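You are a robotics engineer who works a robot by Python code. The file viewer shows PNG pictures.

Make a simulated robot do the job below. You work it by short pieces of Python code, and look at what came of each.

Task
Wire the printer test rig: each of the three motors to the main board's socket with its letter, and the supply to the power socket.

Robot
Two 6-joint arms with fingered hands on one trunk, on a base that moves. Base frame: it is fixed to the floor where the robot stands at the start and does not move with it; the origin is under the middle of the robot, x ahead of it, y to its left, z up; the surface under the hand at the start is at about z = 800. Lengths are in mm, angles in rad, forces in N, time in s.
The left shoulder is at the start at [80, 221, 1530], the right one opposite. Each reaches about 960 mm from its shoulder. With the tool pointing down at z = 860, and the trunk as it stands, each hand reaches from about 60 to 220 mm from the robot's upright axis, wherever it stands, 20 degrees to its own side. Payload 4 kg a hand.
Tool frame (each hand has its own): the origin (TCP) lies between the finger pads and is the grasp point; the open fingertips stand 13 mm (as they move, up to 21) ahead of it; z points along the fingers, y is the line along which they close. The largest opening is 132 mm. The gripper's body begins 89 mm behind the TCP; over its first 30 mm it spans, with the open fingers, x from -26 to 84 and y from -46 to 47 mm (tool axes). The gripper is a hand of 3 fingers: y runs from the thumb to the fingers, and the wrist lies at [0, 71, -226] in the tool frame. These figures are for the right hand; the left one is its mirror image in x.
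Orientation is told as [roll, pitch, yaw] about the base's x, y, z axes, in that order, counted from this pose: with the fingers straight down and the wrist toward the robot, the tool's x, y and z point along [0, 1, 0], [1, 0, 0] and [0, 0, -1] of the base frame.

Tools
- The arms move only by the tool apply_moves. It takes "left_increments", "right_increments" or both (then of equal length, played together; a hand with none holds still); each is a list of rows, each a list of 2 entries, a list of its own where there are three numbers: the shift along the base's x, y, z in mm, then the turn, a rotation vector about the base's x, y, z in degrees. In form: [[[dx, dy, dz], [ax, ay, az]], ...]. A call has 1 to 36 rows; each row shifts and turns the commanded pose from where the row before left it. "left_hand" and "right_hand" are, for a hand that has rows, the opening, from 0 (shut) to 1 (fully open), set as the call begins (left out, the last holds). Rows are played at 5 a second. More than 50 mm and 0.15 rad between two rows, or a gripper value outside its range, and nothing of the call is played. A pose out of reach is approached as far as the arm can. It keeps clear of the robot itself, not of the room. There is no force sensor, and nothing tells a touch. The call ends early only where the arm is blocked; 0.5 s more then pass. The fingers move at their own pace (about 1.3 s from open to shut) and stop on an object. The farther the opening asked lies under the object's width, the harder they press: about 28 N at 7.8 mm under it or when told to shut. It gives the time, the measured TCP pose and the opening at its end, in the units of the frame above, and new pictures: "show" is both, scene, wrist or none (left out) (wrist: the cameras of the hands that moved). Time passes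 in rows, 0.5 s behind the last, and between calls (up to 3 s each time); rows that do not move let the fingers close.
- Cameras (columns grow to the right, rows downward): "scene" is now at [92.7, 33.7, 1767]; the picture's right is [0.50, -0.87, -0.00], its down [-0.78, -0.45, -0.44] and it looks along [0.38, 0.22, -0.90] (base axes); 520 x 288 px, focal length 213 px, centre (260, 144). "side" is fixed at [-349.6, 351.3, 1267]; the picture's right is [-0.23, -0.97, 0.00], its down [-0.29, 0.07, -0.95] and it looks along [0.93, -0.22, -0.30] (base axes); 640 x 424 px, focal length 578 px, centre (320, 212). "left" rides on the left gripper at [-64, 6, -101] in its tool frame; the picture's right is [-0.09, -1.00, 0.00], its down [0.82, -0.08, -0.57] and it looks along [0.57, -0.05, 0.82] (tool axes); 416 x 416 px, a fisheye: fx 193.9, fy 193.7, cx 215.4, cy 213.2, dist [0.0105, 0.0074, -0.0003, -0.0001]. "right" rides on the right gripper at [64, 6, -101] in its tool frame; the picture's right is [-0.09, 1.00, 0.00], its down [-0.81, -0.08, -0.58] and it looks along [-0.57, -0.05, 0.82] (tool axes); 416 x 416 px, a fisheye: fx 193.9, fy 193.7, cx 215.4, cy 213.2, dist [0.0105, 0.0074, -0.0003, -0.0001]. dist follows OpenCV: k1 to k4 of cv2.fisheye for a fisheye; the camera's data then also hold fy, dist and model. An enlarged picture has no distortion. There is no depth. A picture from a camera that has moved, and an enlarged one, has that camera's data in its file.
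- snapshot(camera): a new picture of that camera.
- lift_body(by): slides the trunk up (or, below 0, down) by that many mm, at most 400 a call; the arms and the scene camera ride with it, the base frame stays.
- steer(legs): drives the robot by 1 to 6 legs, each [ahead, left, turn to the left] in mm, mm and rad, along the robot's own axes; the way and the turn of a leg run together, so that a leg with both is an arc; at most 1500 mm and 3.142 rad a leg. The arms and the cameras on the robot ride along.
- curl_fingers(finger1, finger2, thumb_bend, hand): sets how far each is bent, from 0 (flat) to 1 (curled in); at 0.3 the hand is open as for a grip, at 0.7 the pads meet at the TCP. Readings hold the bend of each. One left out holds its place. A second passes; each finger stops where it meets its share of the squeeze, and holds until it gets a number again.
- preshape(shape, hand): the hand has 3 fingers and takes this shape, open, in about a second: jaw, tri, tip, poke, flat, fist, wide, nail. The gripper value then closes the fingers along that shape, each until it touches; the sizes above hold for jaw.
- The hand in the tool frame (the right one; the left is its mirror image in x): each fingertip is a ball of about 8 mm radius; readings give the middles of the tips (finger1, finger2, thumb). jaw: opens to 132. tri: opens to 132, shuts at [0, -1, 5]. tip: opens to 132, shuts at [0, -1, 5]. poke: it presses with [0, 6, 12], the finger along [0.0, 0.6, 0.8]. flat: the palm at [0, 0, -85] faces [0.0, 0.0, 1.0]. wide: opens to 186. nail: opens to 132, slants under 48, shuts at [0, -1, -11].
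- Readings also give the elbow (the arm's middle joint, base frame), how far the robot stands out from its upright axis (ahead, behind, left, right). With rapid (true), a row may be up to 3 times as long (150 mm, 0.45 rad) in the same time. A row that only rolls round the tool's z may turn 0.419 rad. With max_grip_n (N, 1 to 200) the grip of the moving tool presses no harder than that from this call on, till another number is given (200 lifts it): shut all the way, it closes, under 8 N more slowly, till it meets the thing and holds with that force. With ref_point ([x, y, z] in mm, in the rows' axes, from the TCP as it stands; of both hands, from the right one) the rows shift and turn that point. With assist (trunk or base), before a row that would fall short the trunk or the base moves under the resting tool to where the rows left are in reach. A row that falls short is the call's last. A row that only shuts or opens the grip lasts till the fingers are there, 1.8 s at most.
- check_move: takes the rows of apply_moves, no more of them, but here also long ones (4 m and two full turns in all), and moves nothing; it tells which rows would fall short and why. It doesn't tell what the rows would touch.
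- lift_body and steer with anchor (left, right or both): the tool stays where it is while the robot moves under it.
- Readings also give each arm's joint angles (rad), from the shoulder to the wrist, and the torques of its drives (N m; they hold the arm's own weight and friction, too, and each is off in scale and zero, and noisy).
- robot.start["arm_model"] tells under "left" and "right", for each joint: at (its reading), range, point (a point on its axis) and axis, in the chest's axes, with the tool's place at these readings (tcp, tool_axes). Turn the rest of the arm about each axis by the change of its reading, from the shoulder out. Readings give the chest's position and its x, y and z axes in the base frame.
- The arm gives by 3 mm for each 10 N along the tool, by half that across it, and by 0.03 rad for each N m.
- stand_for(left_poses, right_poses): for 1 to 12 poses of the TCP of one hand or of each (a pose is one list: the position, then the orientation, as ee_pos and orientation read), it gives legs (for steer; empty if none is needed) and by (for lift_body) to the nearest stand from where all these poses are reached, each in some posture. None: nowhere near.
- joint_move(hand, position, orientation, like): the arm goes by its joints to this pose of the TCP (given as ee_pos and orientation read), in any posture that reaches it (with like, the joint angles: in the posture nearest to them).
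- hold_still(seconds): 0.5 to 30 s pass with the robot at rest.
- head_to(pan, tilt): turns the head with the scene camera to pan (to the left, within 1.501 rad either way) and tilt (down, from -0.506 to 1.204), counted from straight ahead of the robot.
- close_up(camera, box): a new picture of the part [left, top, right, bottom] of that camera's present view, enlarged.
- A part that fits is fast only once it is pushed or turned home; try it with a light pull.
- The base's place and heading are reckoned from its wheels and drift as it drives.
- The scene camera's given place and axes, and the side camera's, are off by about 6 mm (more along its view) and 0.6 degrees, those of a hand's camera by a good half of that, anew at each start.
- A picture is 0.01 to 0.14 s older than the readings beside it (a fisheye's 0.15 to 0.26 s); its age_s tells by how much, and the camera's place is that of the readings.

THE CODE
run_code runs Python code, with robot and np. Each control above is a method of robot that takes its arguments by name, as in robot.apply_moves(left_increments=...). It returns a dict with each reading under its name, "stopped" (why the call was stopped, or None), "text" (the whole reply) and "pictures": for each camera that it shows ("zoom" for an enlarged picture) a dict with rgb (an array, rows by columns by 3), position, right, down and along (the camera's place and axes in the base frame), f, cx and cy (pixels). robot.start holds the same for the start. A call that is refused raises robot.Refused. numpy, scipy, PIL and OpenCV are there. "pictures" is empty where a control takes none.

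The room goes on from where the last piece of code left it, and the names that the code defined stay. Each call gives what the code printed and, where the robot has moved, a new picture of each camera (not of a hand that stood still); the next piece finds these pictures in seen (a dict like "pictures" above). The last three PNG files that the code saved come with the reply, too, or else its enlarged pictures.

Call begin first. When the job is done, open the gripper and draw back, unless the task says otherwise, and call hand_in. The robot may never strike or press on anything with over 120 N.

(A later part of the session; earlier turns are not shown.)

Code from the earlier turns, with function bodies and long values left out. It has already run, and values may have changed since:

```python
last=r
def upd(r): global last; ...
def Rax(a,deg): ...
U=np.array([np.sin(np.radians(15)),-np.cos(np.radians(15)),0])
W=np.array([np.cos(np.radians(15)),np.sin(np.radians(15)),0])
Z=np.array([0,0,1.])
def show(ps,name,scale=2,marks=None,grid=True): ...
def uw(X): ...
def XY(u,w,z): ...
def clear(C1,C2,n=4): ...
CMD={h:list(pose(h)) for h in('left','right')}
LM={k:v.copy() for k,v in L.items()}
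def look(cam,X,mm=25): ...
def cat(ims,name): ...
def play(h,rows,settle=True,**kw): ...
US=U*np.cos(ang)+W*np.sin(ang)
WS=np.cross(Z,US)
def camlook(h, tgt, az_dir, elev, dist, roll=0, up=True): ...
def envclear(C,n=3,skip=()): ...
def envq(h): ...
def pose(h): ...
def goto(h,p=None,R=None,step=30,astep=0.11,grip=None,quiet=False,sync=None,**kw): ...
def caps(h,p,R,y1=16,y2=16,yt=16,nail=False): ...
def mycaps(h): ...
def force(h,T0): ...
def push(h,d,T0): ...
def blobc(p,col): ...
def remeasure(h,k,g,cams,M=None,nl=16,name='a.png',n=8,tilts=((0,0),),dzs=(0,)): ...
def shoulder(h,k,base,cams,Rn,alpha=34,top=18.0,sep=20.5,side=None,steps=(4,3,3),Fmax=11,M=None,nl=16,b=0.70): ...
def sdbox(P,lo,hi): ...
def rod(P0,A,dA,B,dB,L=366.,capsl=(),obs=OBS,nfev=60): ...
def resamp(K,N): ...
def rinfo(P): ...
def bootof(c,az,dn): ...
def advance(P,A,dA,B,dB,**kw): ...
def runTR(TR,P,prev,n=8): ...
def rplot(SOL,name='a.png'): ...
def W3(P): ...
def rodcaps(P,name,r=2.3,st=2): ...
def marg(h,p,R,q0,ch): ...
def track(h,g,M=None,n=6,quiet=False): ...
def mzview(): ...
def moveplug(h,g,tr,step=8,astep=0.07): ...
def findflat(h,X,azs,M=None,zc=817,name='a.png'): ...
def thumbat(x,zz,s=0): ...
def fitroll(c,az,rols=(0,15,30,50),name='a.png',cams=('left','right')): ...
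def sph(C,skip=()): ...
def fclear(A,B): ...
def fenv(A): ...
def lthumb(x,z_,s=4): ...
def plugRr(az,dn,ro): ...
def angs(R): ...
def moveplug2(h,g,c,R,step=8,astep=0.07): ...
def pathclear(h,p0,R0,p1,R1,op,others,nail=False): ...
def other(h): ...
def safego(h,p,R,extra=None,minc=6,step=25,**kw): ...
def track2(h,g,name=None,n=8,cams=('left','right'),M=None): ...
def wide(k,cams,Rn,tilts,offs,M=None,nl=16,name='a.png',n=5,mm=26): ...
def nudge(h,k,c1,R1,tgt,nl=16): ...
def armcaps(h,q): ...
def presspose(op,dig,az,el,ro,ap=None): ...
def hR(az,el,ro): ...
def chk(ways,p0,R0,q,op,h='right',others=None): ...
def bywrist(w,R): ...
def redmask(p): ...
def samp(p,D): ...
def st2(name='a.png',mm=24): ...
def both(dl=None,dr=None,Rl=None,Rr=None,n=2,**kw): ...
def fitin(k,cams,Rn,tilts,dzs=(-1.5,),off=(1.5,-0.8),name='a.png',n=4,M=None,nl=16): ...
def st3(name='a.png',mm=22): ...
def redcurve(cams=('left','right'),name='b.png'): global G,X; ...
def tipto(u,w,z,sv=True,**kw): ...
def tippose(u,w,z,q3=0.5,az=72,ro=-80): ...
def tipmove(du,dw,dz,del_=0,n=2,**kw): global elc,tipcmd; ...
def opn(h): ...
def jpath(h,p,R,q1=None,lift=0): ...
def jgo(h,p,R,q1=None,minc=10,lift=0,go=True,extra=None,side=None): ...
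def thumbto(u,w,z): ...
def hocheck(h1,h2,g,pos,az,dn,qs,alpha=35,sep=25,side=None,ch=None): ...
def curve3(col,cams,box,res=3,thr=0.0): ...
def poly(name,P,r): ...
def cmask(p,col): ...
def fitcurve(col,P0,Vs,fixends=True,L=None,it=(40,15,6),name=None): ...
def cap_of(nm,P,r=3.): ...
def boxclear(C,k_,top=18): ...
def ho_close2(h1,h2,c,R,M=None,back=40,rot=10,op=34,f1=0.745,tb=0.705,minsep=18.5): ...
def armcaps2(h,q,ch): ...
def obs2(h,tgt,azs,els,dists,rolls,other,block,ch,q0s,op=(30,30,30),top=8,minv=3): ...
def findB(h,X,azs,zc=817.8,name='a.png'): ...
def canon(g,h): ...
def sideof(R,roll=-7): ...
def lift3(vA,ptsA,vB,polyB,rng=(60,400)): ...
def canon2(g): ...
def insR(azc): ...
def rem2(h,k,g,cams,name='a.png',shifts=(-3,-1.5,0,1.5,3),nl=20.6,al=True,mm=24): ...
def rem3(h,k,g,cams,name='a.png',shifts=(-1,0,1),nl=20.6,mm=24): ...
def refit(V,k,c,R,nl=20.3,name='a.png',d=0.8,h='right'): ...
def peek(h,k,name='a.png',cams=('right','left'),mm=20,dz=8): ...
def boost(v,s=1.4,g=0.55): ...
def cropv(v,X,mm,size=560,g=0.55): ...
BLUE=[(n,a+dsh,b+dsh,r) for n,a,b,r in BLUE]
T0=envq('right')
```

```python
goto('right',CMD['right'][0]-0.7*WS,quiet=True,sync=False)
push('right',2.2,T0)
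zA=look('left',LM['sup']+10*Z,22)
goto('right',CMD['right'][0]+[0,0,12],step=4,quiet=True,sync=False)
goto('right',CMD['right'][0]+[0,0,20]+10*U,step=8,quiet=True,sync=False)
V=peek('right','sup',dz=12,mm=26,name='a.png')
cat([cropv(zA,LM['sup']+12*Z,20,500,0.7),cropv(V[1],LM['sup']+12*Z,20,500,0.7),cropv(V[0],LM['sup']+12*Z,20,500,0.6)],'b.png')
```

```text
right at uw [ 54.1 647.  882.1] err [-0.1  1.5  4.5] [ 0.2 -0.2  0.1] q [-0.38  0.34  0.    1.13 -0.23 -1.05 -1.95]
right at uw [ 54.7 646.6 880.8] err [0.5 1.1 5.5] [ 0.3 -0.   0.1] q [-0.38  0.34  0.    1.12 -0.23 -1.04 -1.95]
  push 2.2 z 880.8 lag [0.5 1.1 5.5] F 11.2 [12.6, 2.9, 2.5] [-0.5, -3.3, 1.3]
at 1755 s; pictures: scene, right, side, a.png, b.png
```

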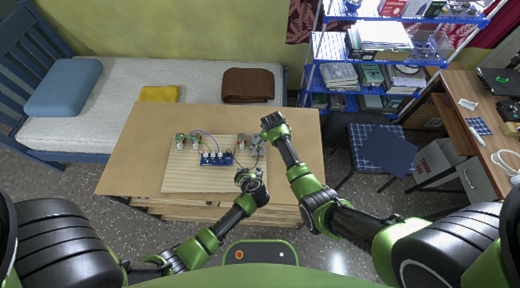

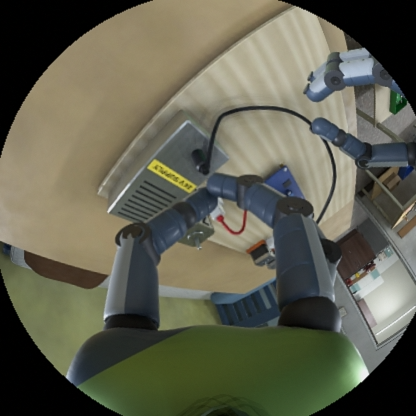

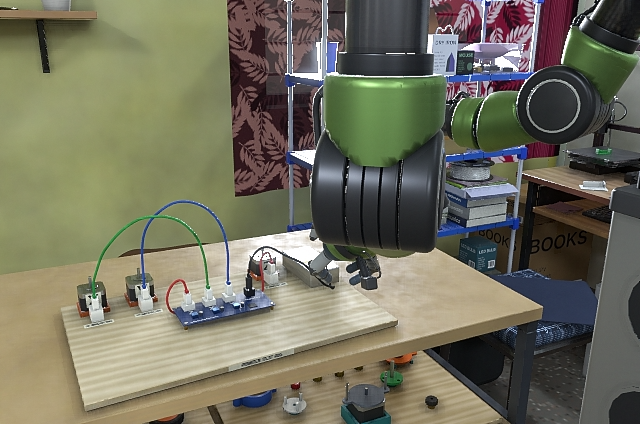

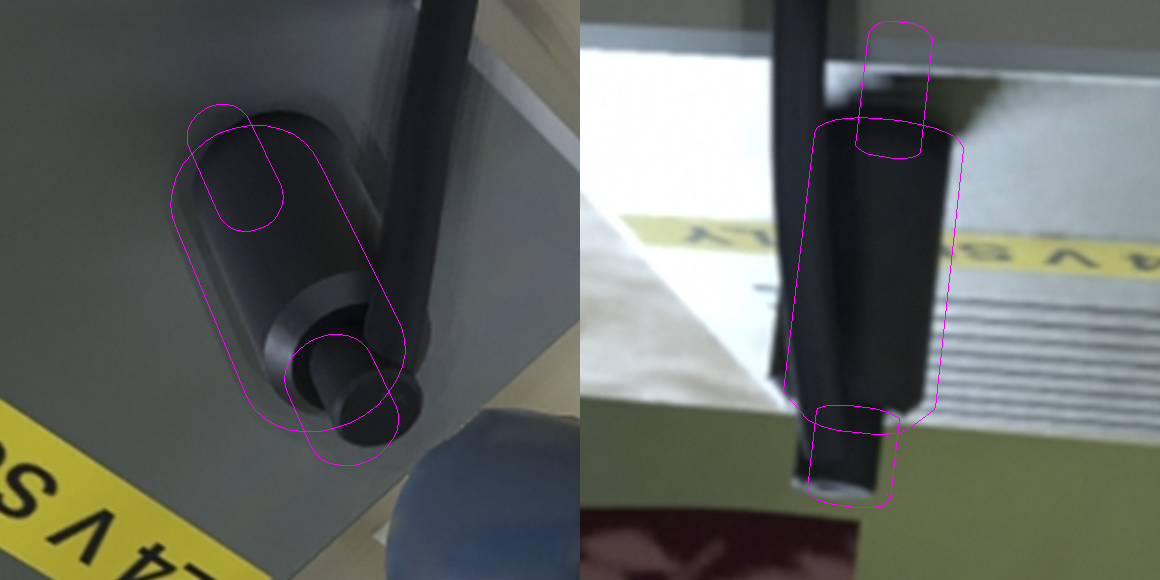

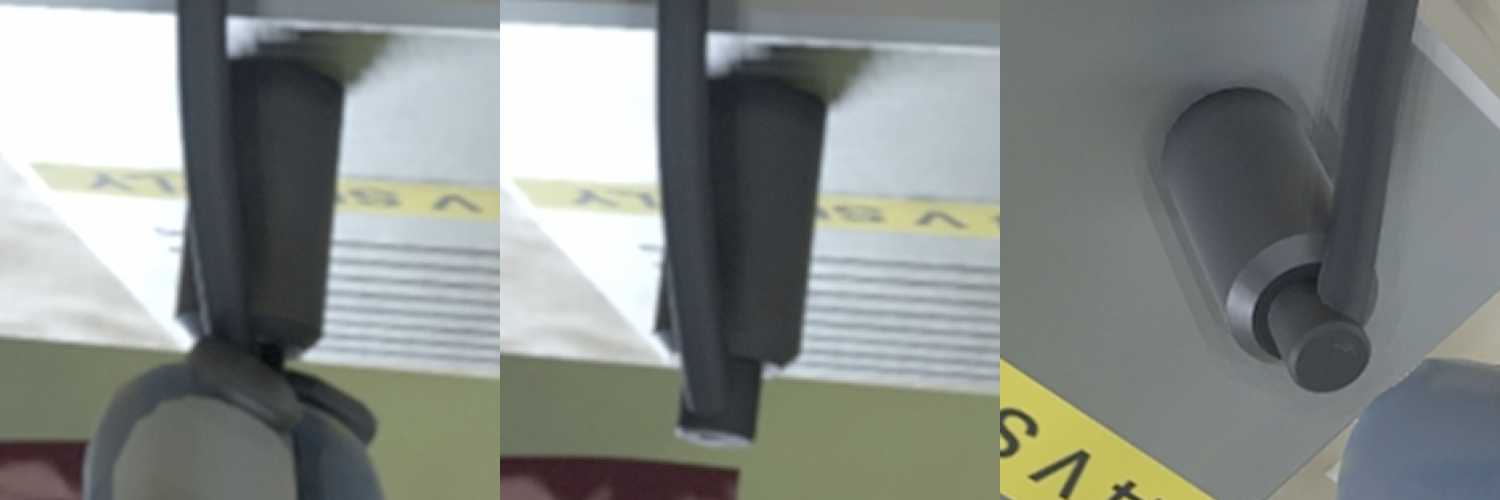

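```python
pr,Rr=CMD['right']
print(safego('right',pr+60*U+40*Z,Rr,extra=BLUE))
print(safego('right',XY(260,540,960),Rr,extra=BLUE))
P=[LM['bP']+28*Z,XY(-88,625,895),XY(-62,585,885),XY(-30,555,860),XY(10,545,840),XY(50,570,832),XY(62,605,835),XY(60,644,875)]
BK0=[('bk%d'%i,a,b,10.0) for i,(a,b) in enumerate(zip(P[:-1],P[1:]))]
def upv(v,X,mm=20,size=380,g=0.8): return cropv(v,X,mm,size,g).rotate(180)
ims={}
pl,Rl=CMD['left']
print(safego('left',pl-40*W+15*Z,Rl,extra=BLUE+BK0))
p,R=camlook('left',LM['mZ']+4*Z,Rax(Z,-92)@U,13,320,0);print(uw(p),safego('left',p,R,extra=BLUE+BK0))
for k in ('mZ','sup','bP'): ims[k]=upv(look('left',LM[k]+8*Z,24),LM[k]+8*Z,24)
p,R=camlook('left',LM['bX']+4*Z,Rax(Z,-90)@U,12,240,0);print(uw(p),safego('left',p,R,extra=BLUE+BK0))
for k in ('bZ','bX','bY'): ims[k]=upv(look('left',LM[k]+8*Z,24),LM[k]+8*Z,24)
ims['bP2']=upv(look('left',LM['bP']+8*Z,24),LM['bP']+8*Z,24)
cat([ims[k] for k in ('bZ','bX','bY','bP2')],'a.png');cat([ims[k] for k in ('bP','mZ','sup')],'b.png')
```

```text
clear 55.6 [79.9, 98.8]
True
  clear 99.0 [94.6, 99.0]
True
  clear 49.5 [99.0, 23.1]
True
  clear 46.2 [99.0, 40.4]
[-29.325 490.734 876.99 ] True
  clear 25.8 [99.0, 33.5]
[-162.177  516.525  856.707] True
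at 1764 s; pictures: scene, right, left, side, a.png, b.png
```

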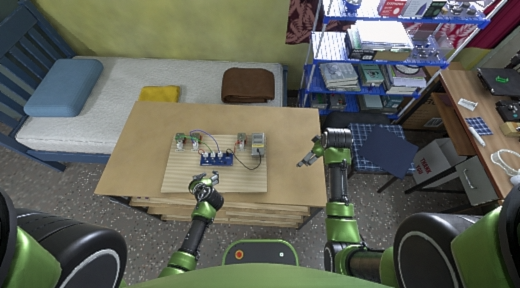

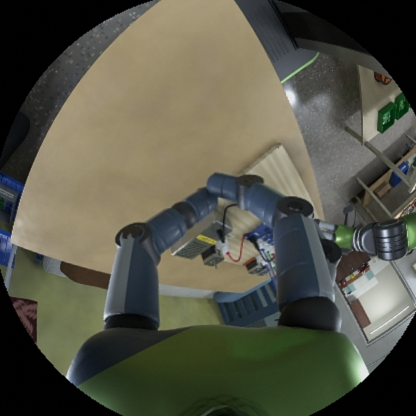

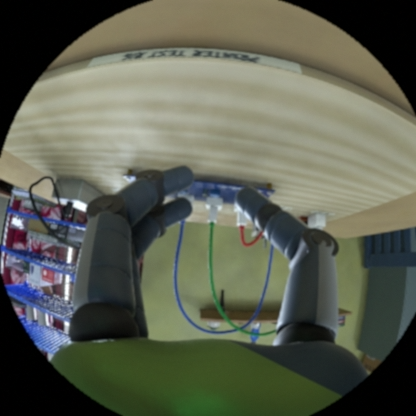

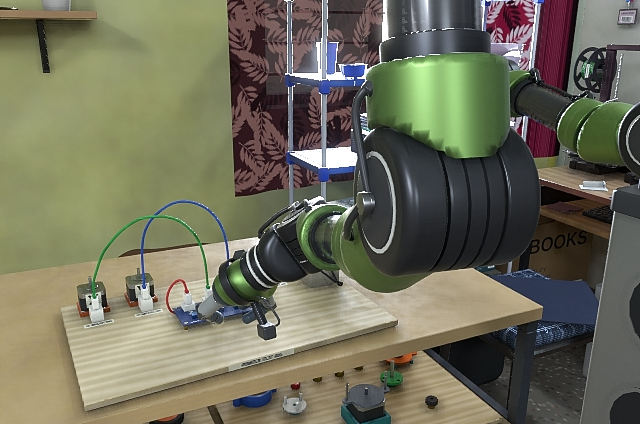

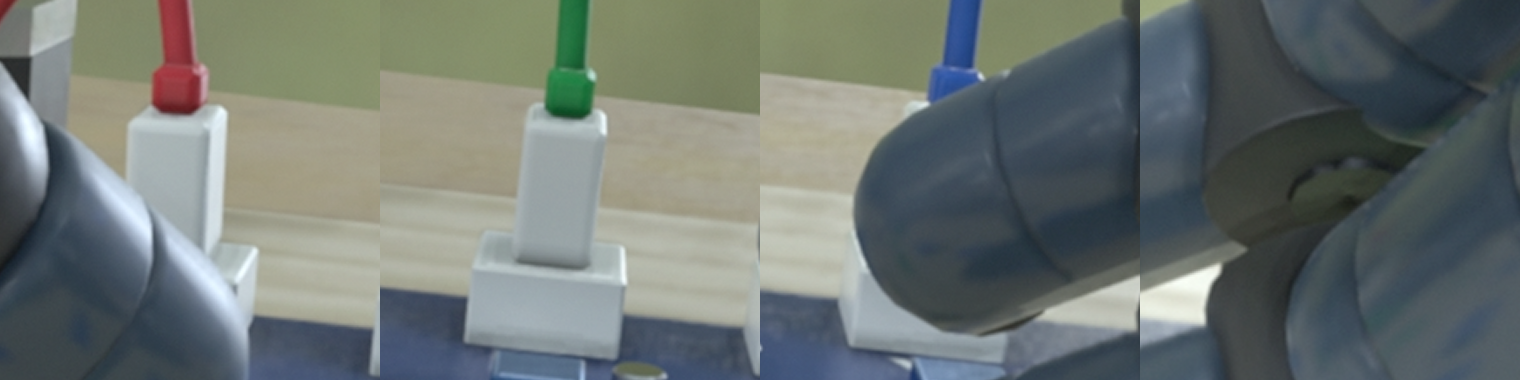

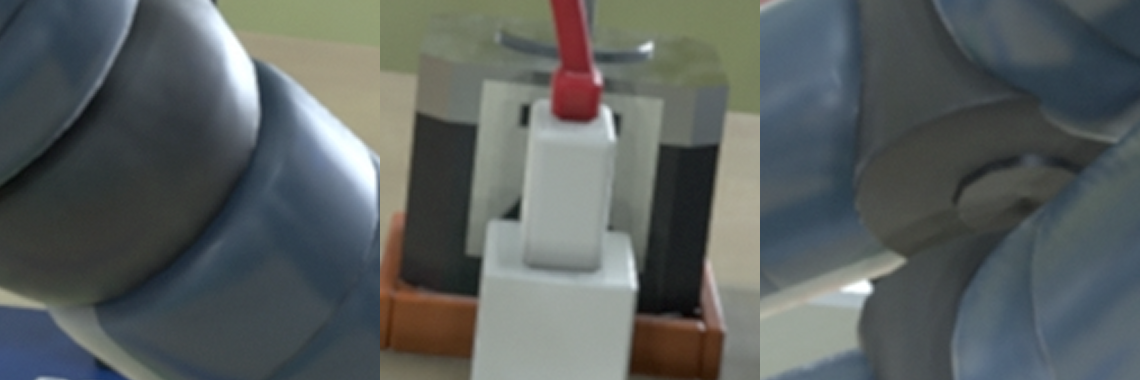

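```python
pl,Rl=CMD['left']
print(safego('left',pl-20*W-20*U+8*Z,Rl,extra=BLUE+BK0))
pl,Rl=pose('left');C=caps('left',pl,Rl,74,74,75);print(envclear(C,1),clear(C,BLUE+BK0,1))
play('left',[[[0,0,0],[0,0,0]]]*2,left_hand=1.0,max_grip_n=200)
for k in ('bZ','bX','bY','bP'): ims[k]=upv(look('left',LM[k]+8*Z,24),LM[k]+8*Z,24,g=0.7 if k=='bP' else 0.9)
p,R=camlook('left',(LM['mX']+LM['mY'])/2+4*Z,Rax(Z,-85)@U,12,270,0);print(uw(p),safego('left',p,R,extra=BLUE+BK0))
for k in ('mX','mY'): ims[k]=upv(look('left',LM[k]+8*Z,24),LM[k]+8*Z,24,g=0.9)
cat([ims[k] for k in ('bZ','bX','bY','bP')],'a.png');cat([ims[k] for k in ('mX','mY','mZ')],'b.png')
```

```text
clear 29.3 [99.0, 92.7]
True
[(36.9, 'f12', 'base')] [(71.8, 'f22', 'bk2')]
  clear 34.4 [99.0, 67.3]
[-284.437  539.725  863.045] True
at 1769 s; pictures: scene, left, side, a.png, b.png
```

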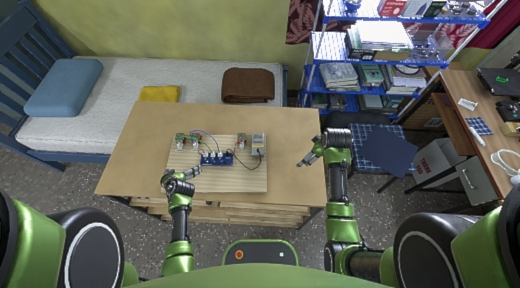

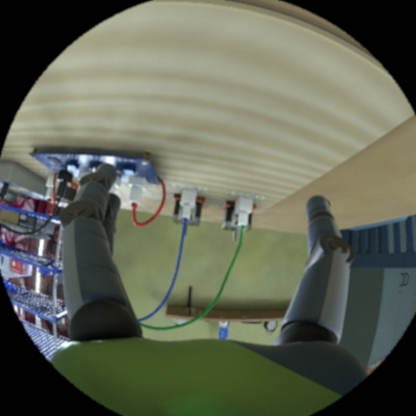

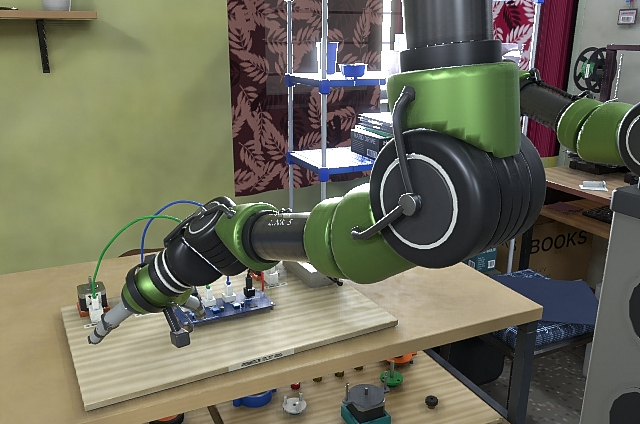

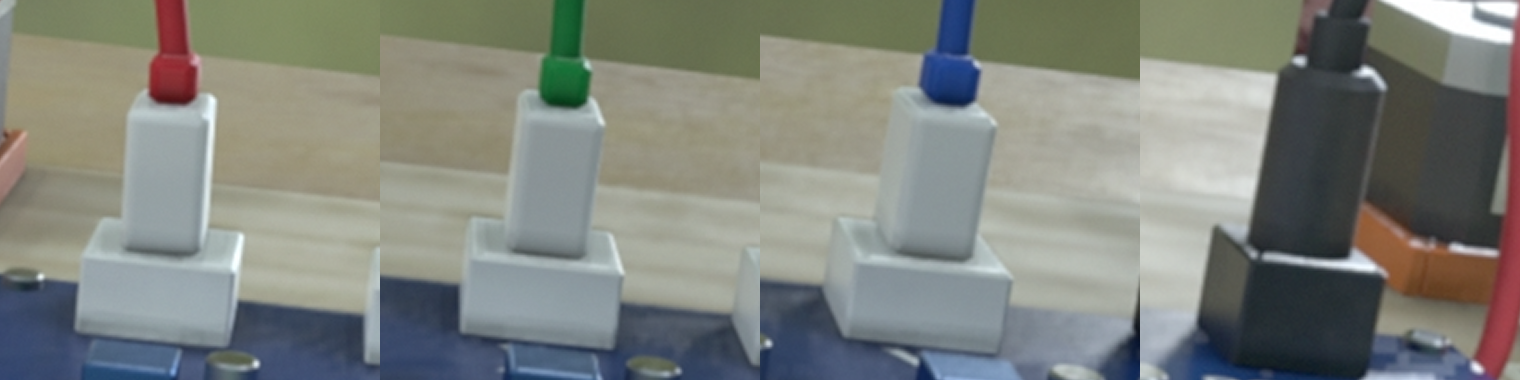

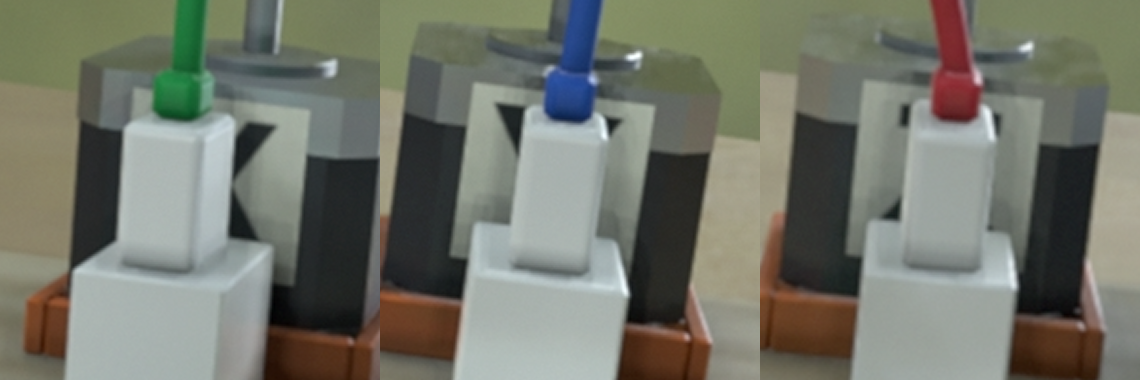

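```python
pl,Rl=CMD['left']
print(safego('left',pl-50*W+50*Z,Rl,extra=BLUE+BK0))
upd(robot.preshape(shape='jaw',hand='right'))
play('right',[[[0,0,0],[0,0,0]]]*2,right_hand=1.0,max_grip_n=200)
r=upd(robot.lift_body(by=130));print(r['stopped'])
r=upd(robot.steer(legs=[[-40,0,0]]));print(r['stopped'],r['robot x, y, heading'])
for h in ('left','right'): CMD[h]=list(pose(h));print(h,uw(pose(h)[0]).round(),last[h+'_opening'],clear(mycaps(h),BLUE+BK0,1),envclear(mycaps(h),1))
upd(robot.hold_still(seconds=5))
zs=look('scene',XY(-140,640,840),290);show(zs,'a.png',2.6,grid=False)
zd=look('side',XY(-110,630,880),290);show(zd,'b.png',2.0,grid=False)
```

```text
clear 43.8 [99.0, 79.8]
NO: left hand would fall short: row 2 (row 2: the arm would meet the robot's body; short by 19.0 mm and 0.0 rad; the last pose is in reach with the trunk moved by 50.0 mm; with assist the robot looks for a place from which the rows are in reach)
False
None
None [39.5, -56.9, 0.257]
left [-282.  502.  925.] 132.1 [(108.0, 'f22', 'g15')] [(96.5, 'f12', 'base')]
right [ 260.  502. 1023.] 132.2 [(263.0, 't2', 'bk6')] [(188.9, 't2', 'table')]
at 1779 s; pictures: scene, right, left, side, a.png, b.png
```

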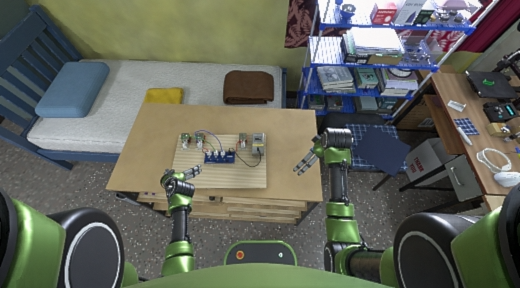

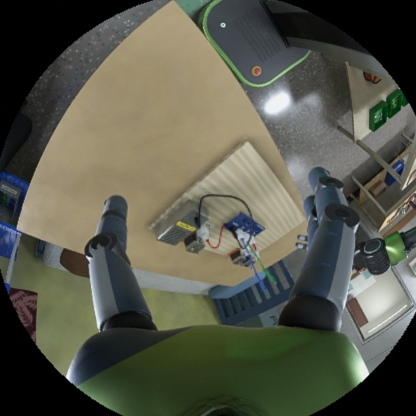

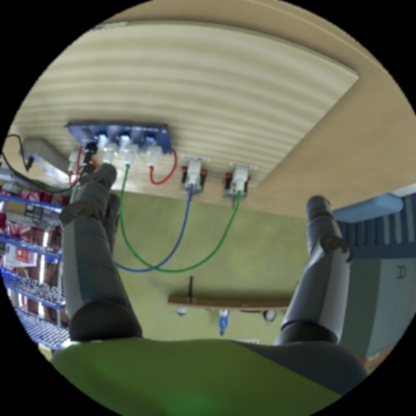

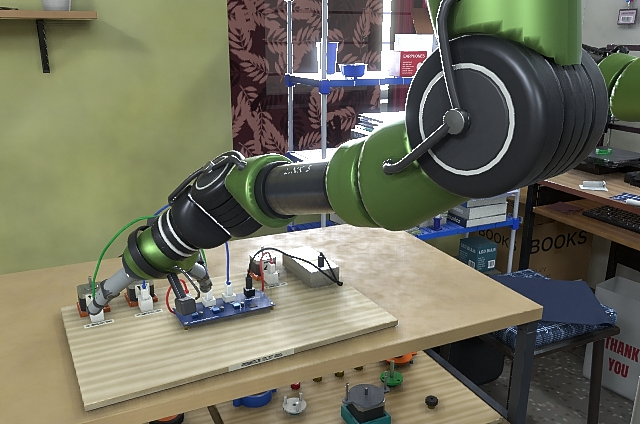

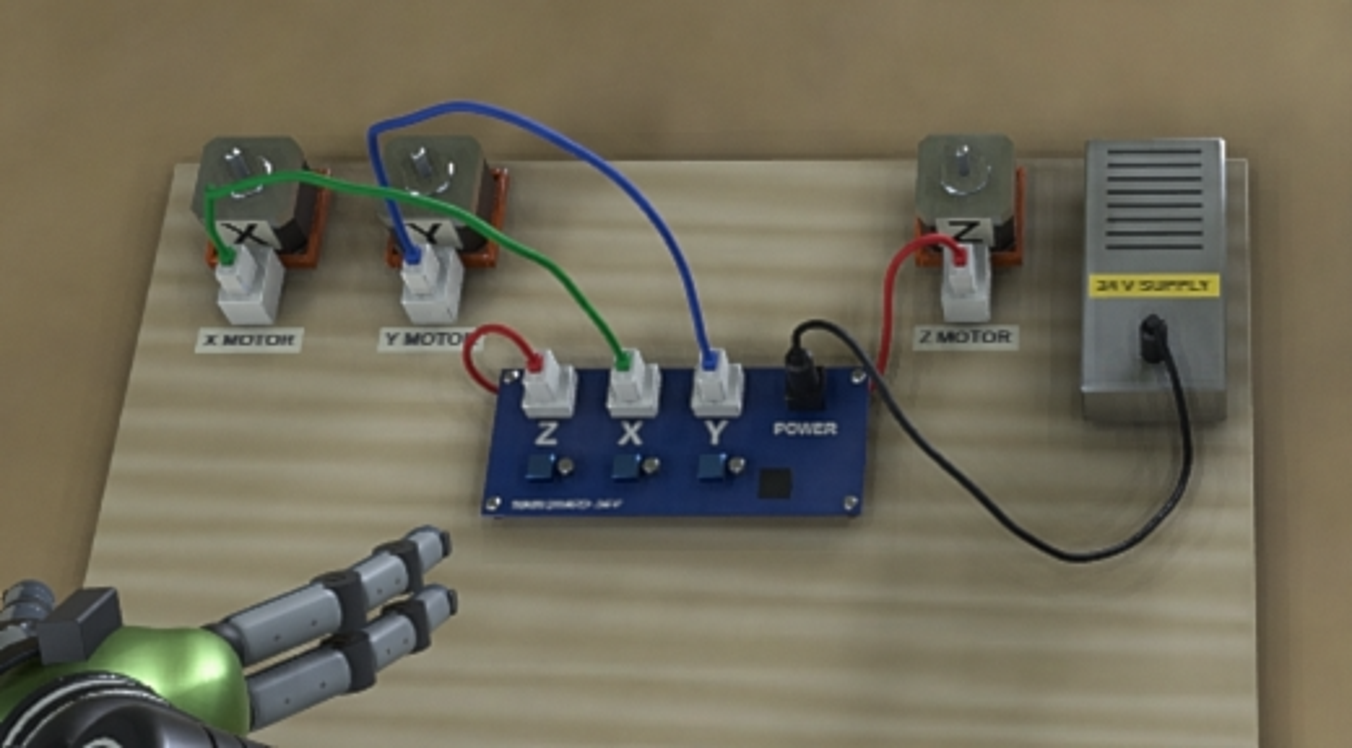

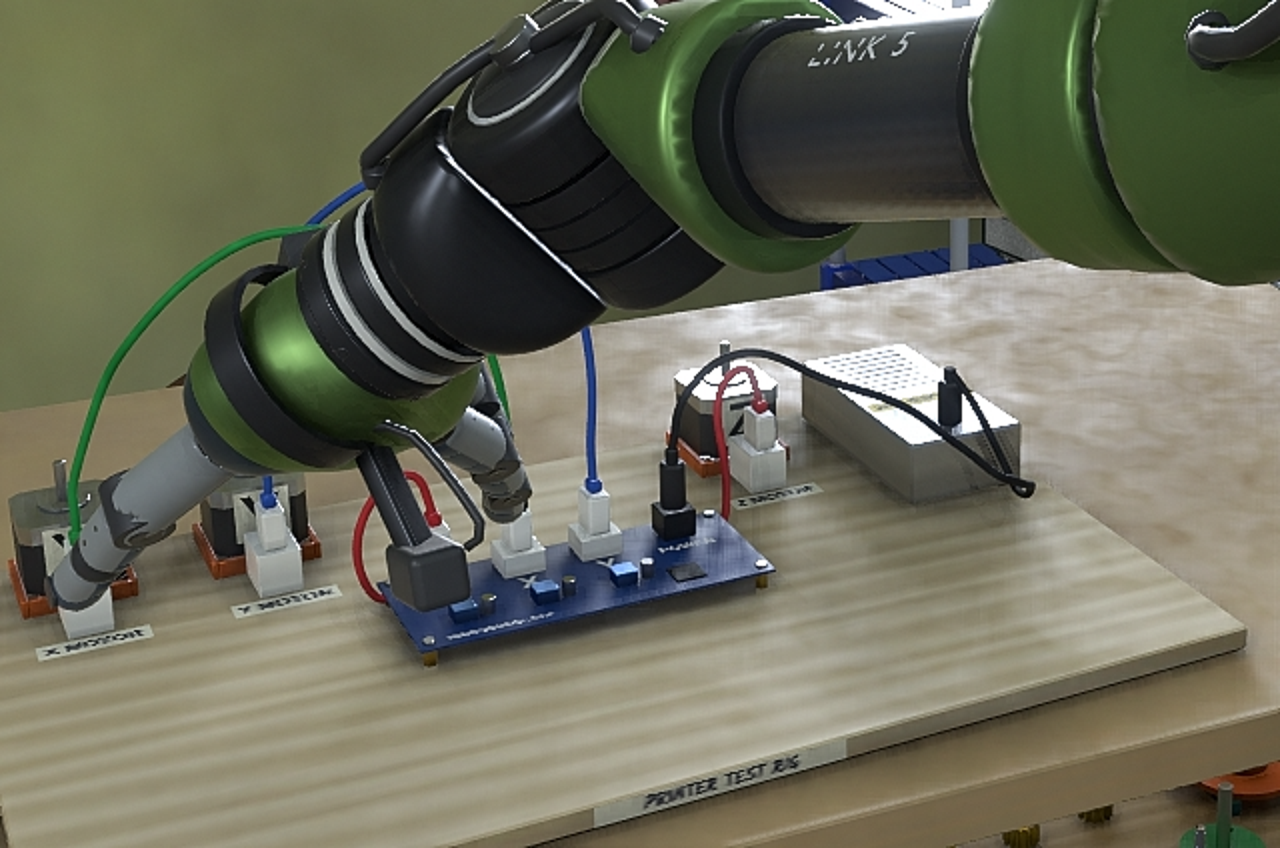

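```python
pl,Rl=CMD['left']
for off in [(-150,-30,90),(-130,-10,80),(-100,0,70),(-60,0,60)]:
    if safego('left',pl+off[0]*U+off[1]*W+off[2]*Z,Rl,extra=BLUE+BK0): break
upd(robot.hold_still(seconds=2))
for h in ('left','right'): print(h,uw(pose(h)[0]).round(),last[h+'_opening'],clear(mycaps(h),BLUE+BK0,1),envclear(mycaps(h),1))
zd=look('side',XY(-130,640,880),270);show(zd,'a.png',2.0,grid=False)
```

```text
clear 99.0 [99.0, 99.0]
left [-432.  469. 1016.] 132.1 [(187.7, 'f22', 'g7')] [(187.8, 'f12', 'base')]
right [ 259.  501. 1024.] 132.2 [(263.1, 't2', 'bk6')] [(190.0, 't2', 'table')]
at 1784 s; pictures: scene, left, side, a.png
```

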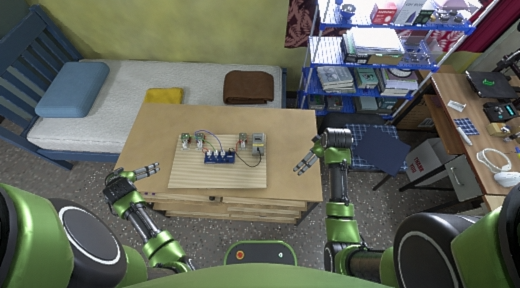

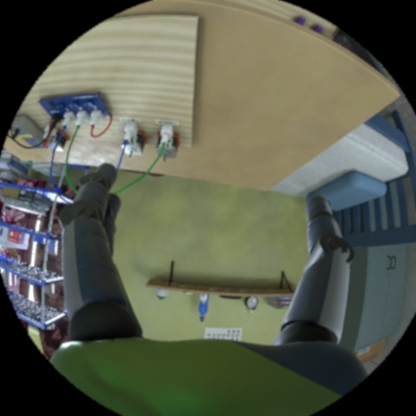

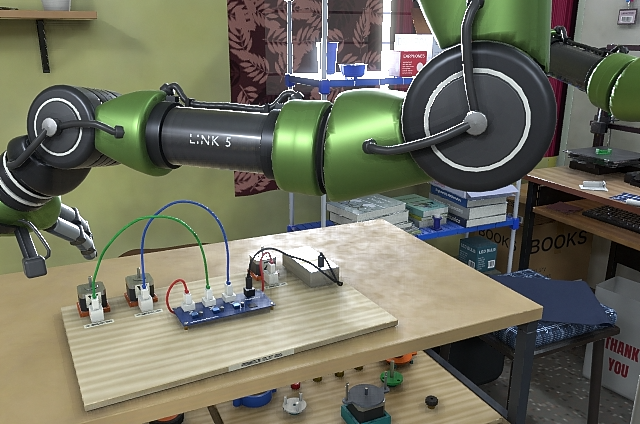

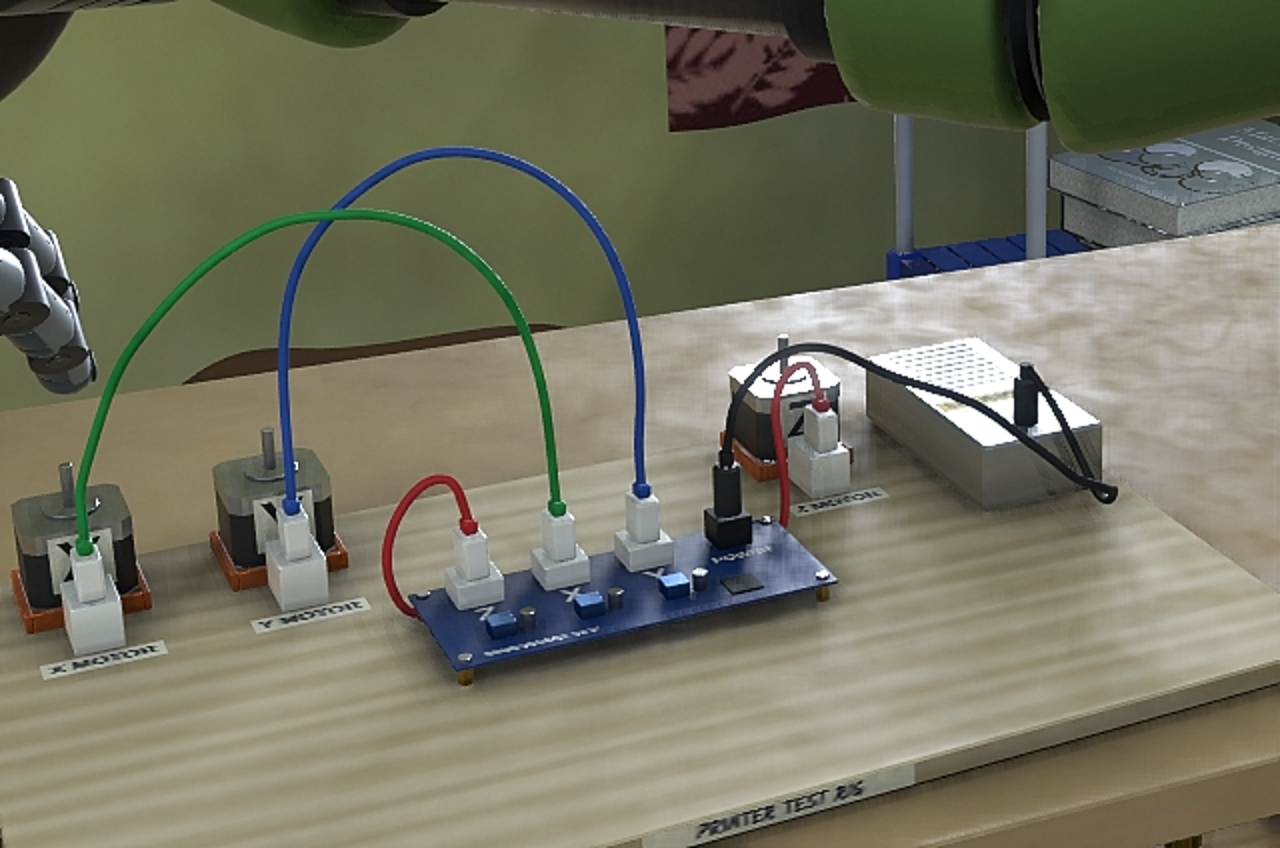

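Request:
hand_in()

```text
Handed in.
```

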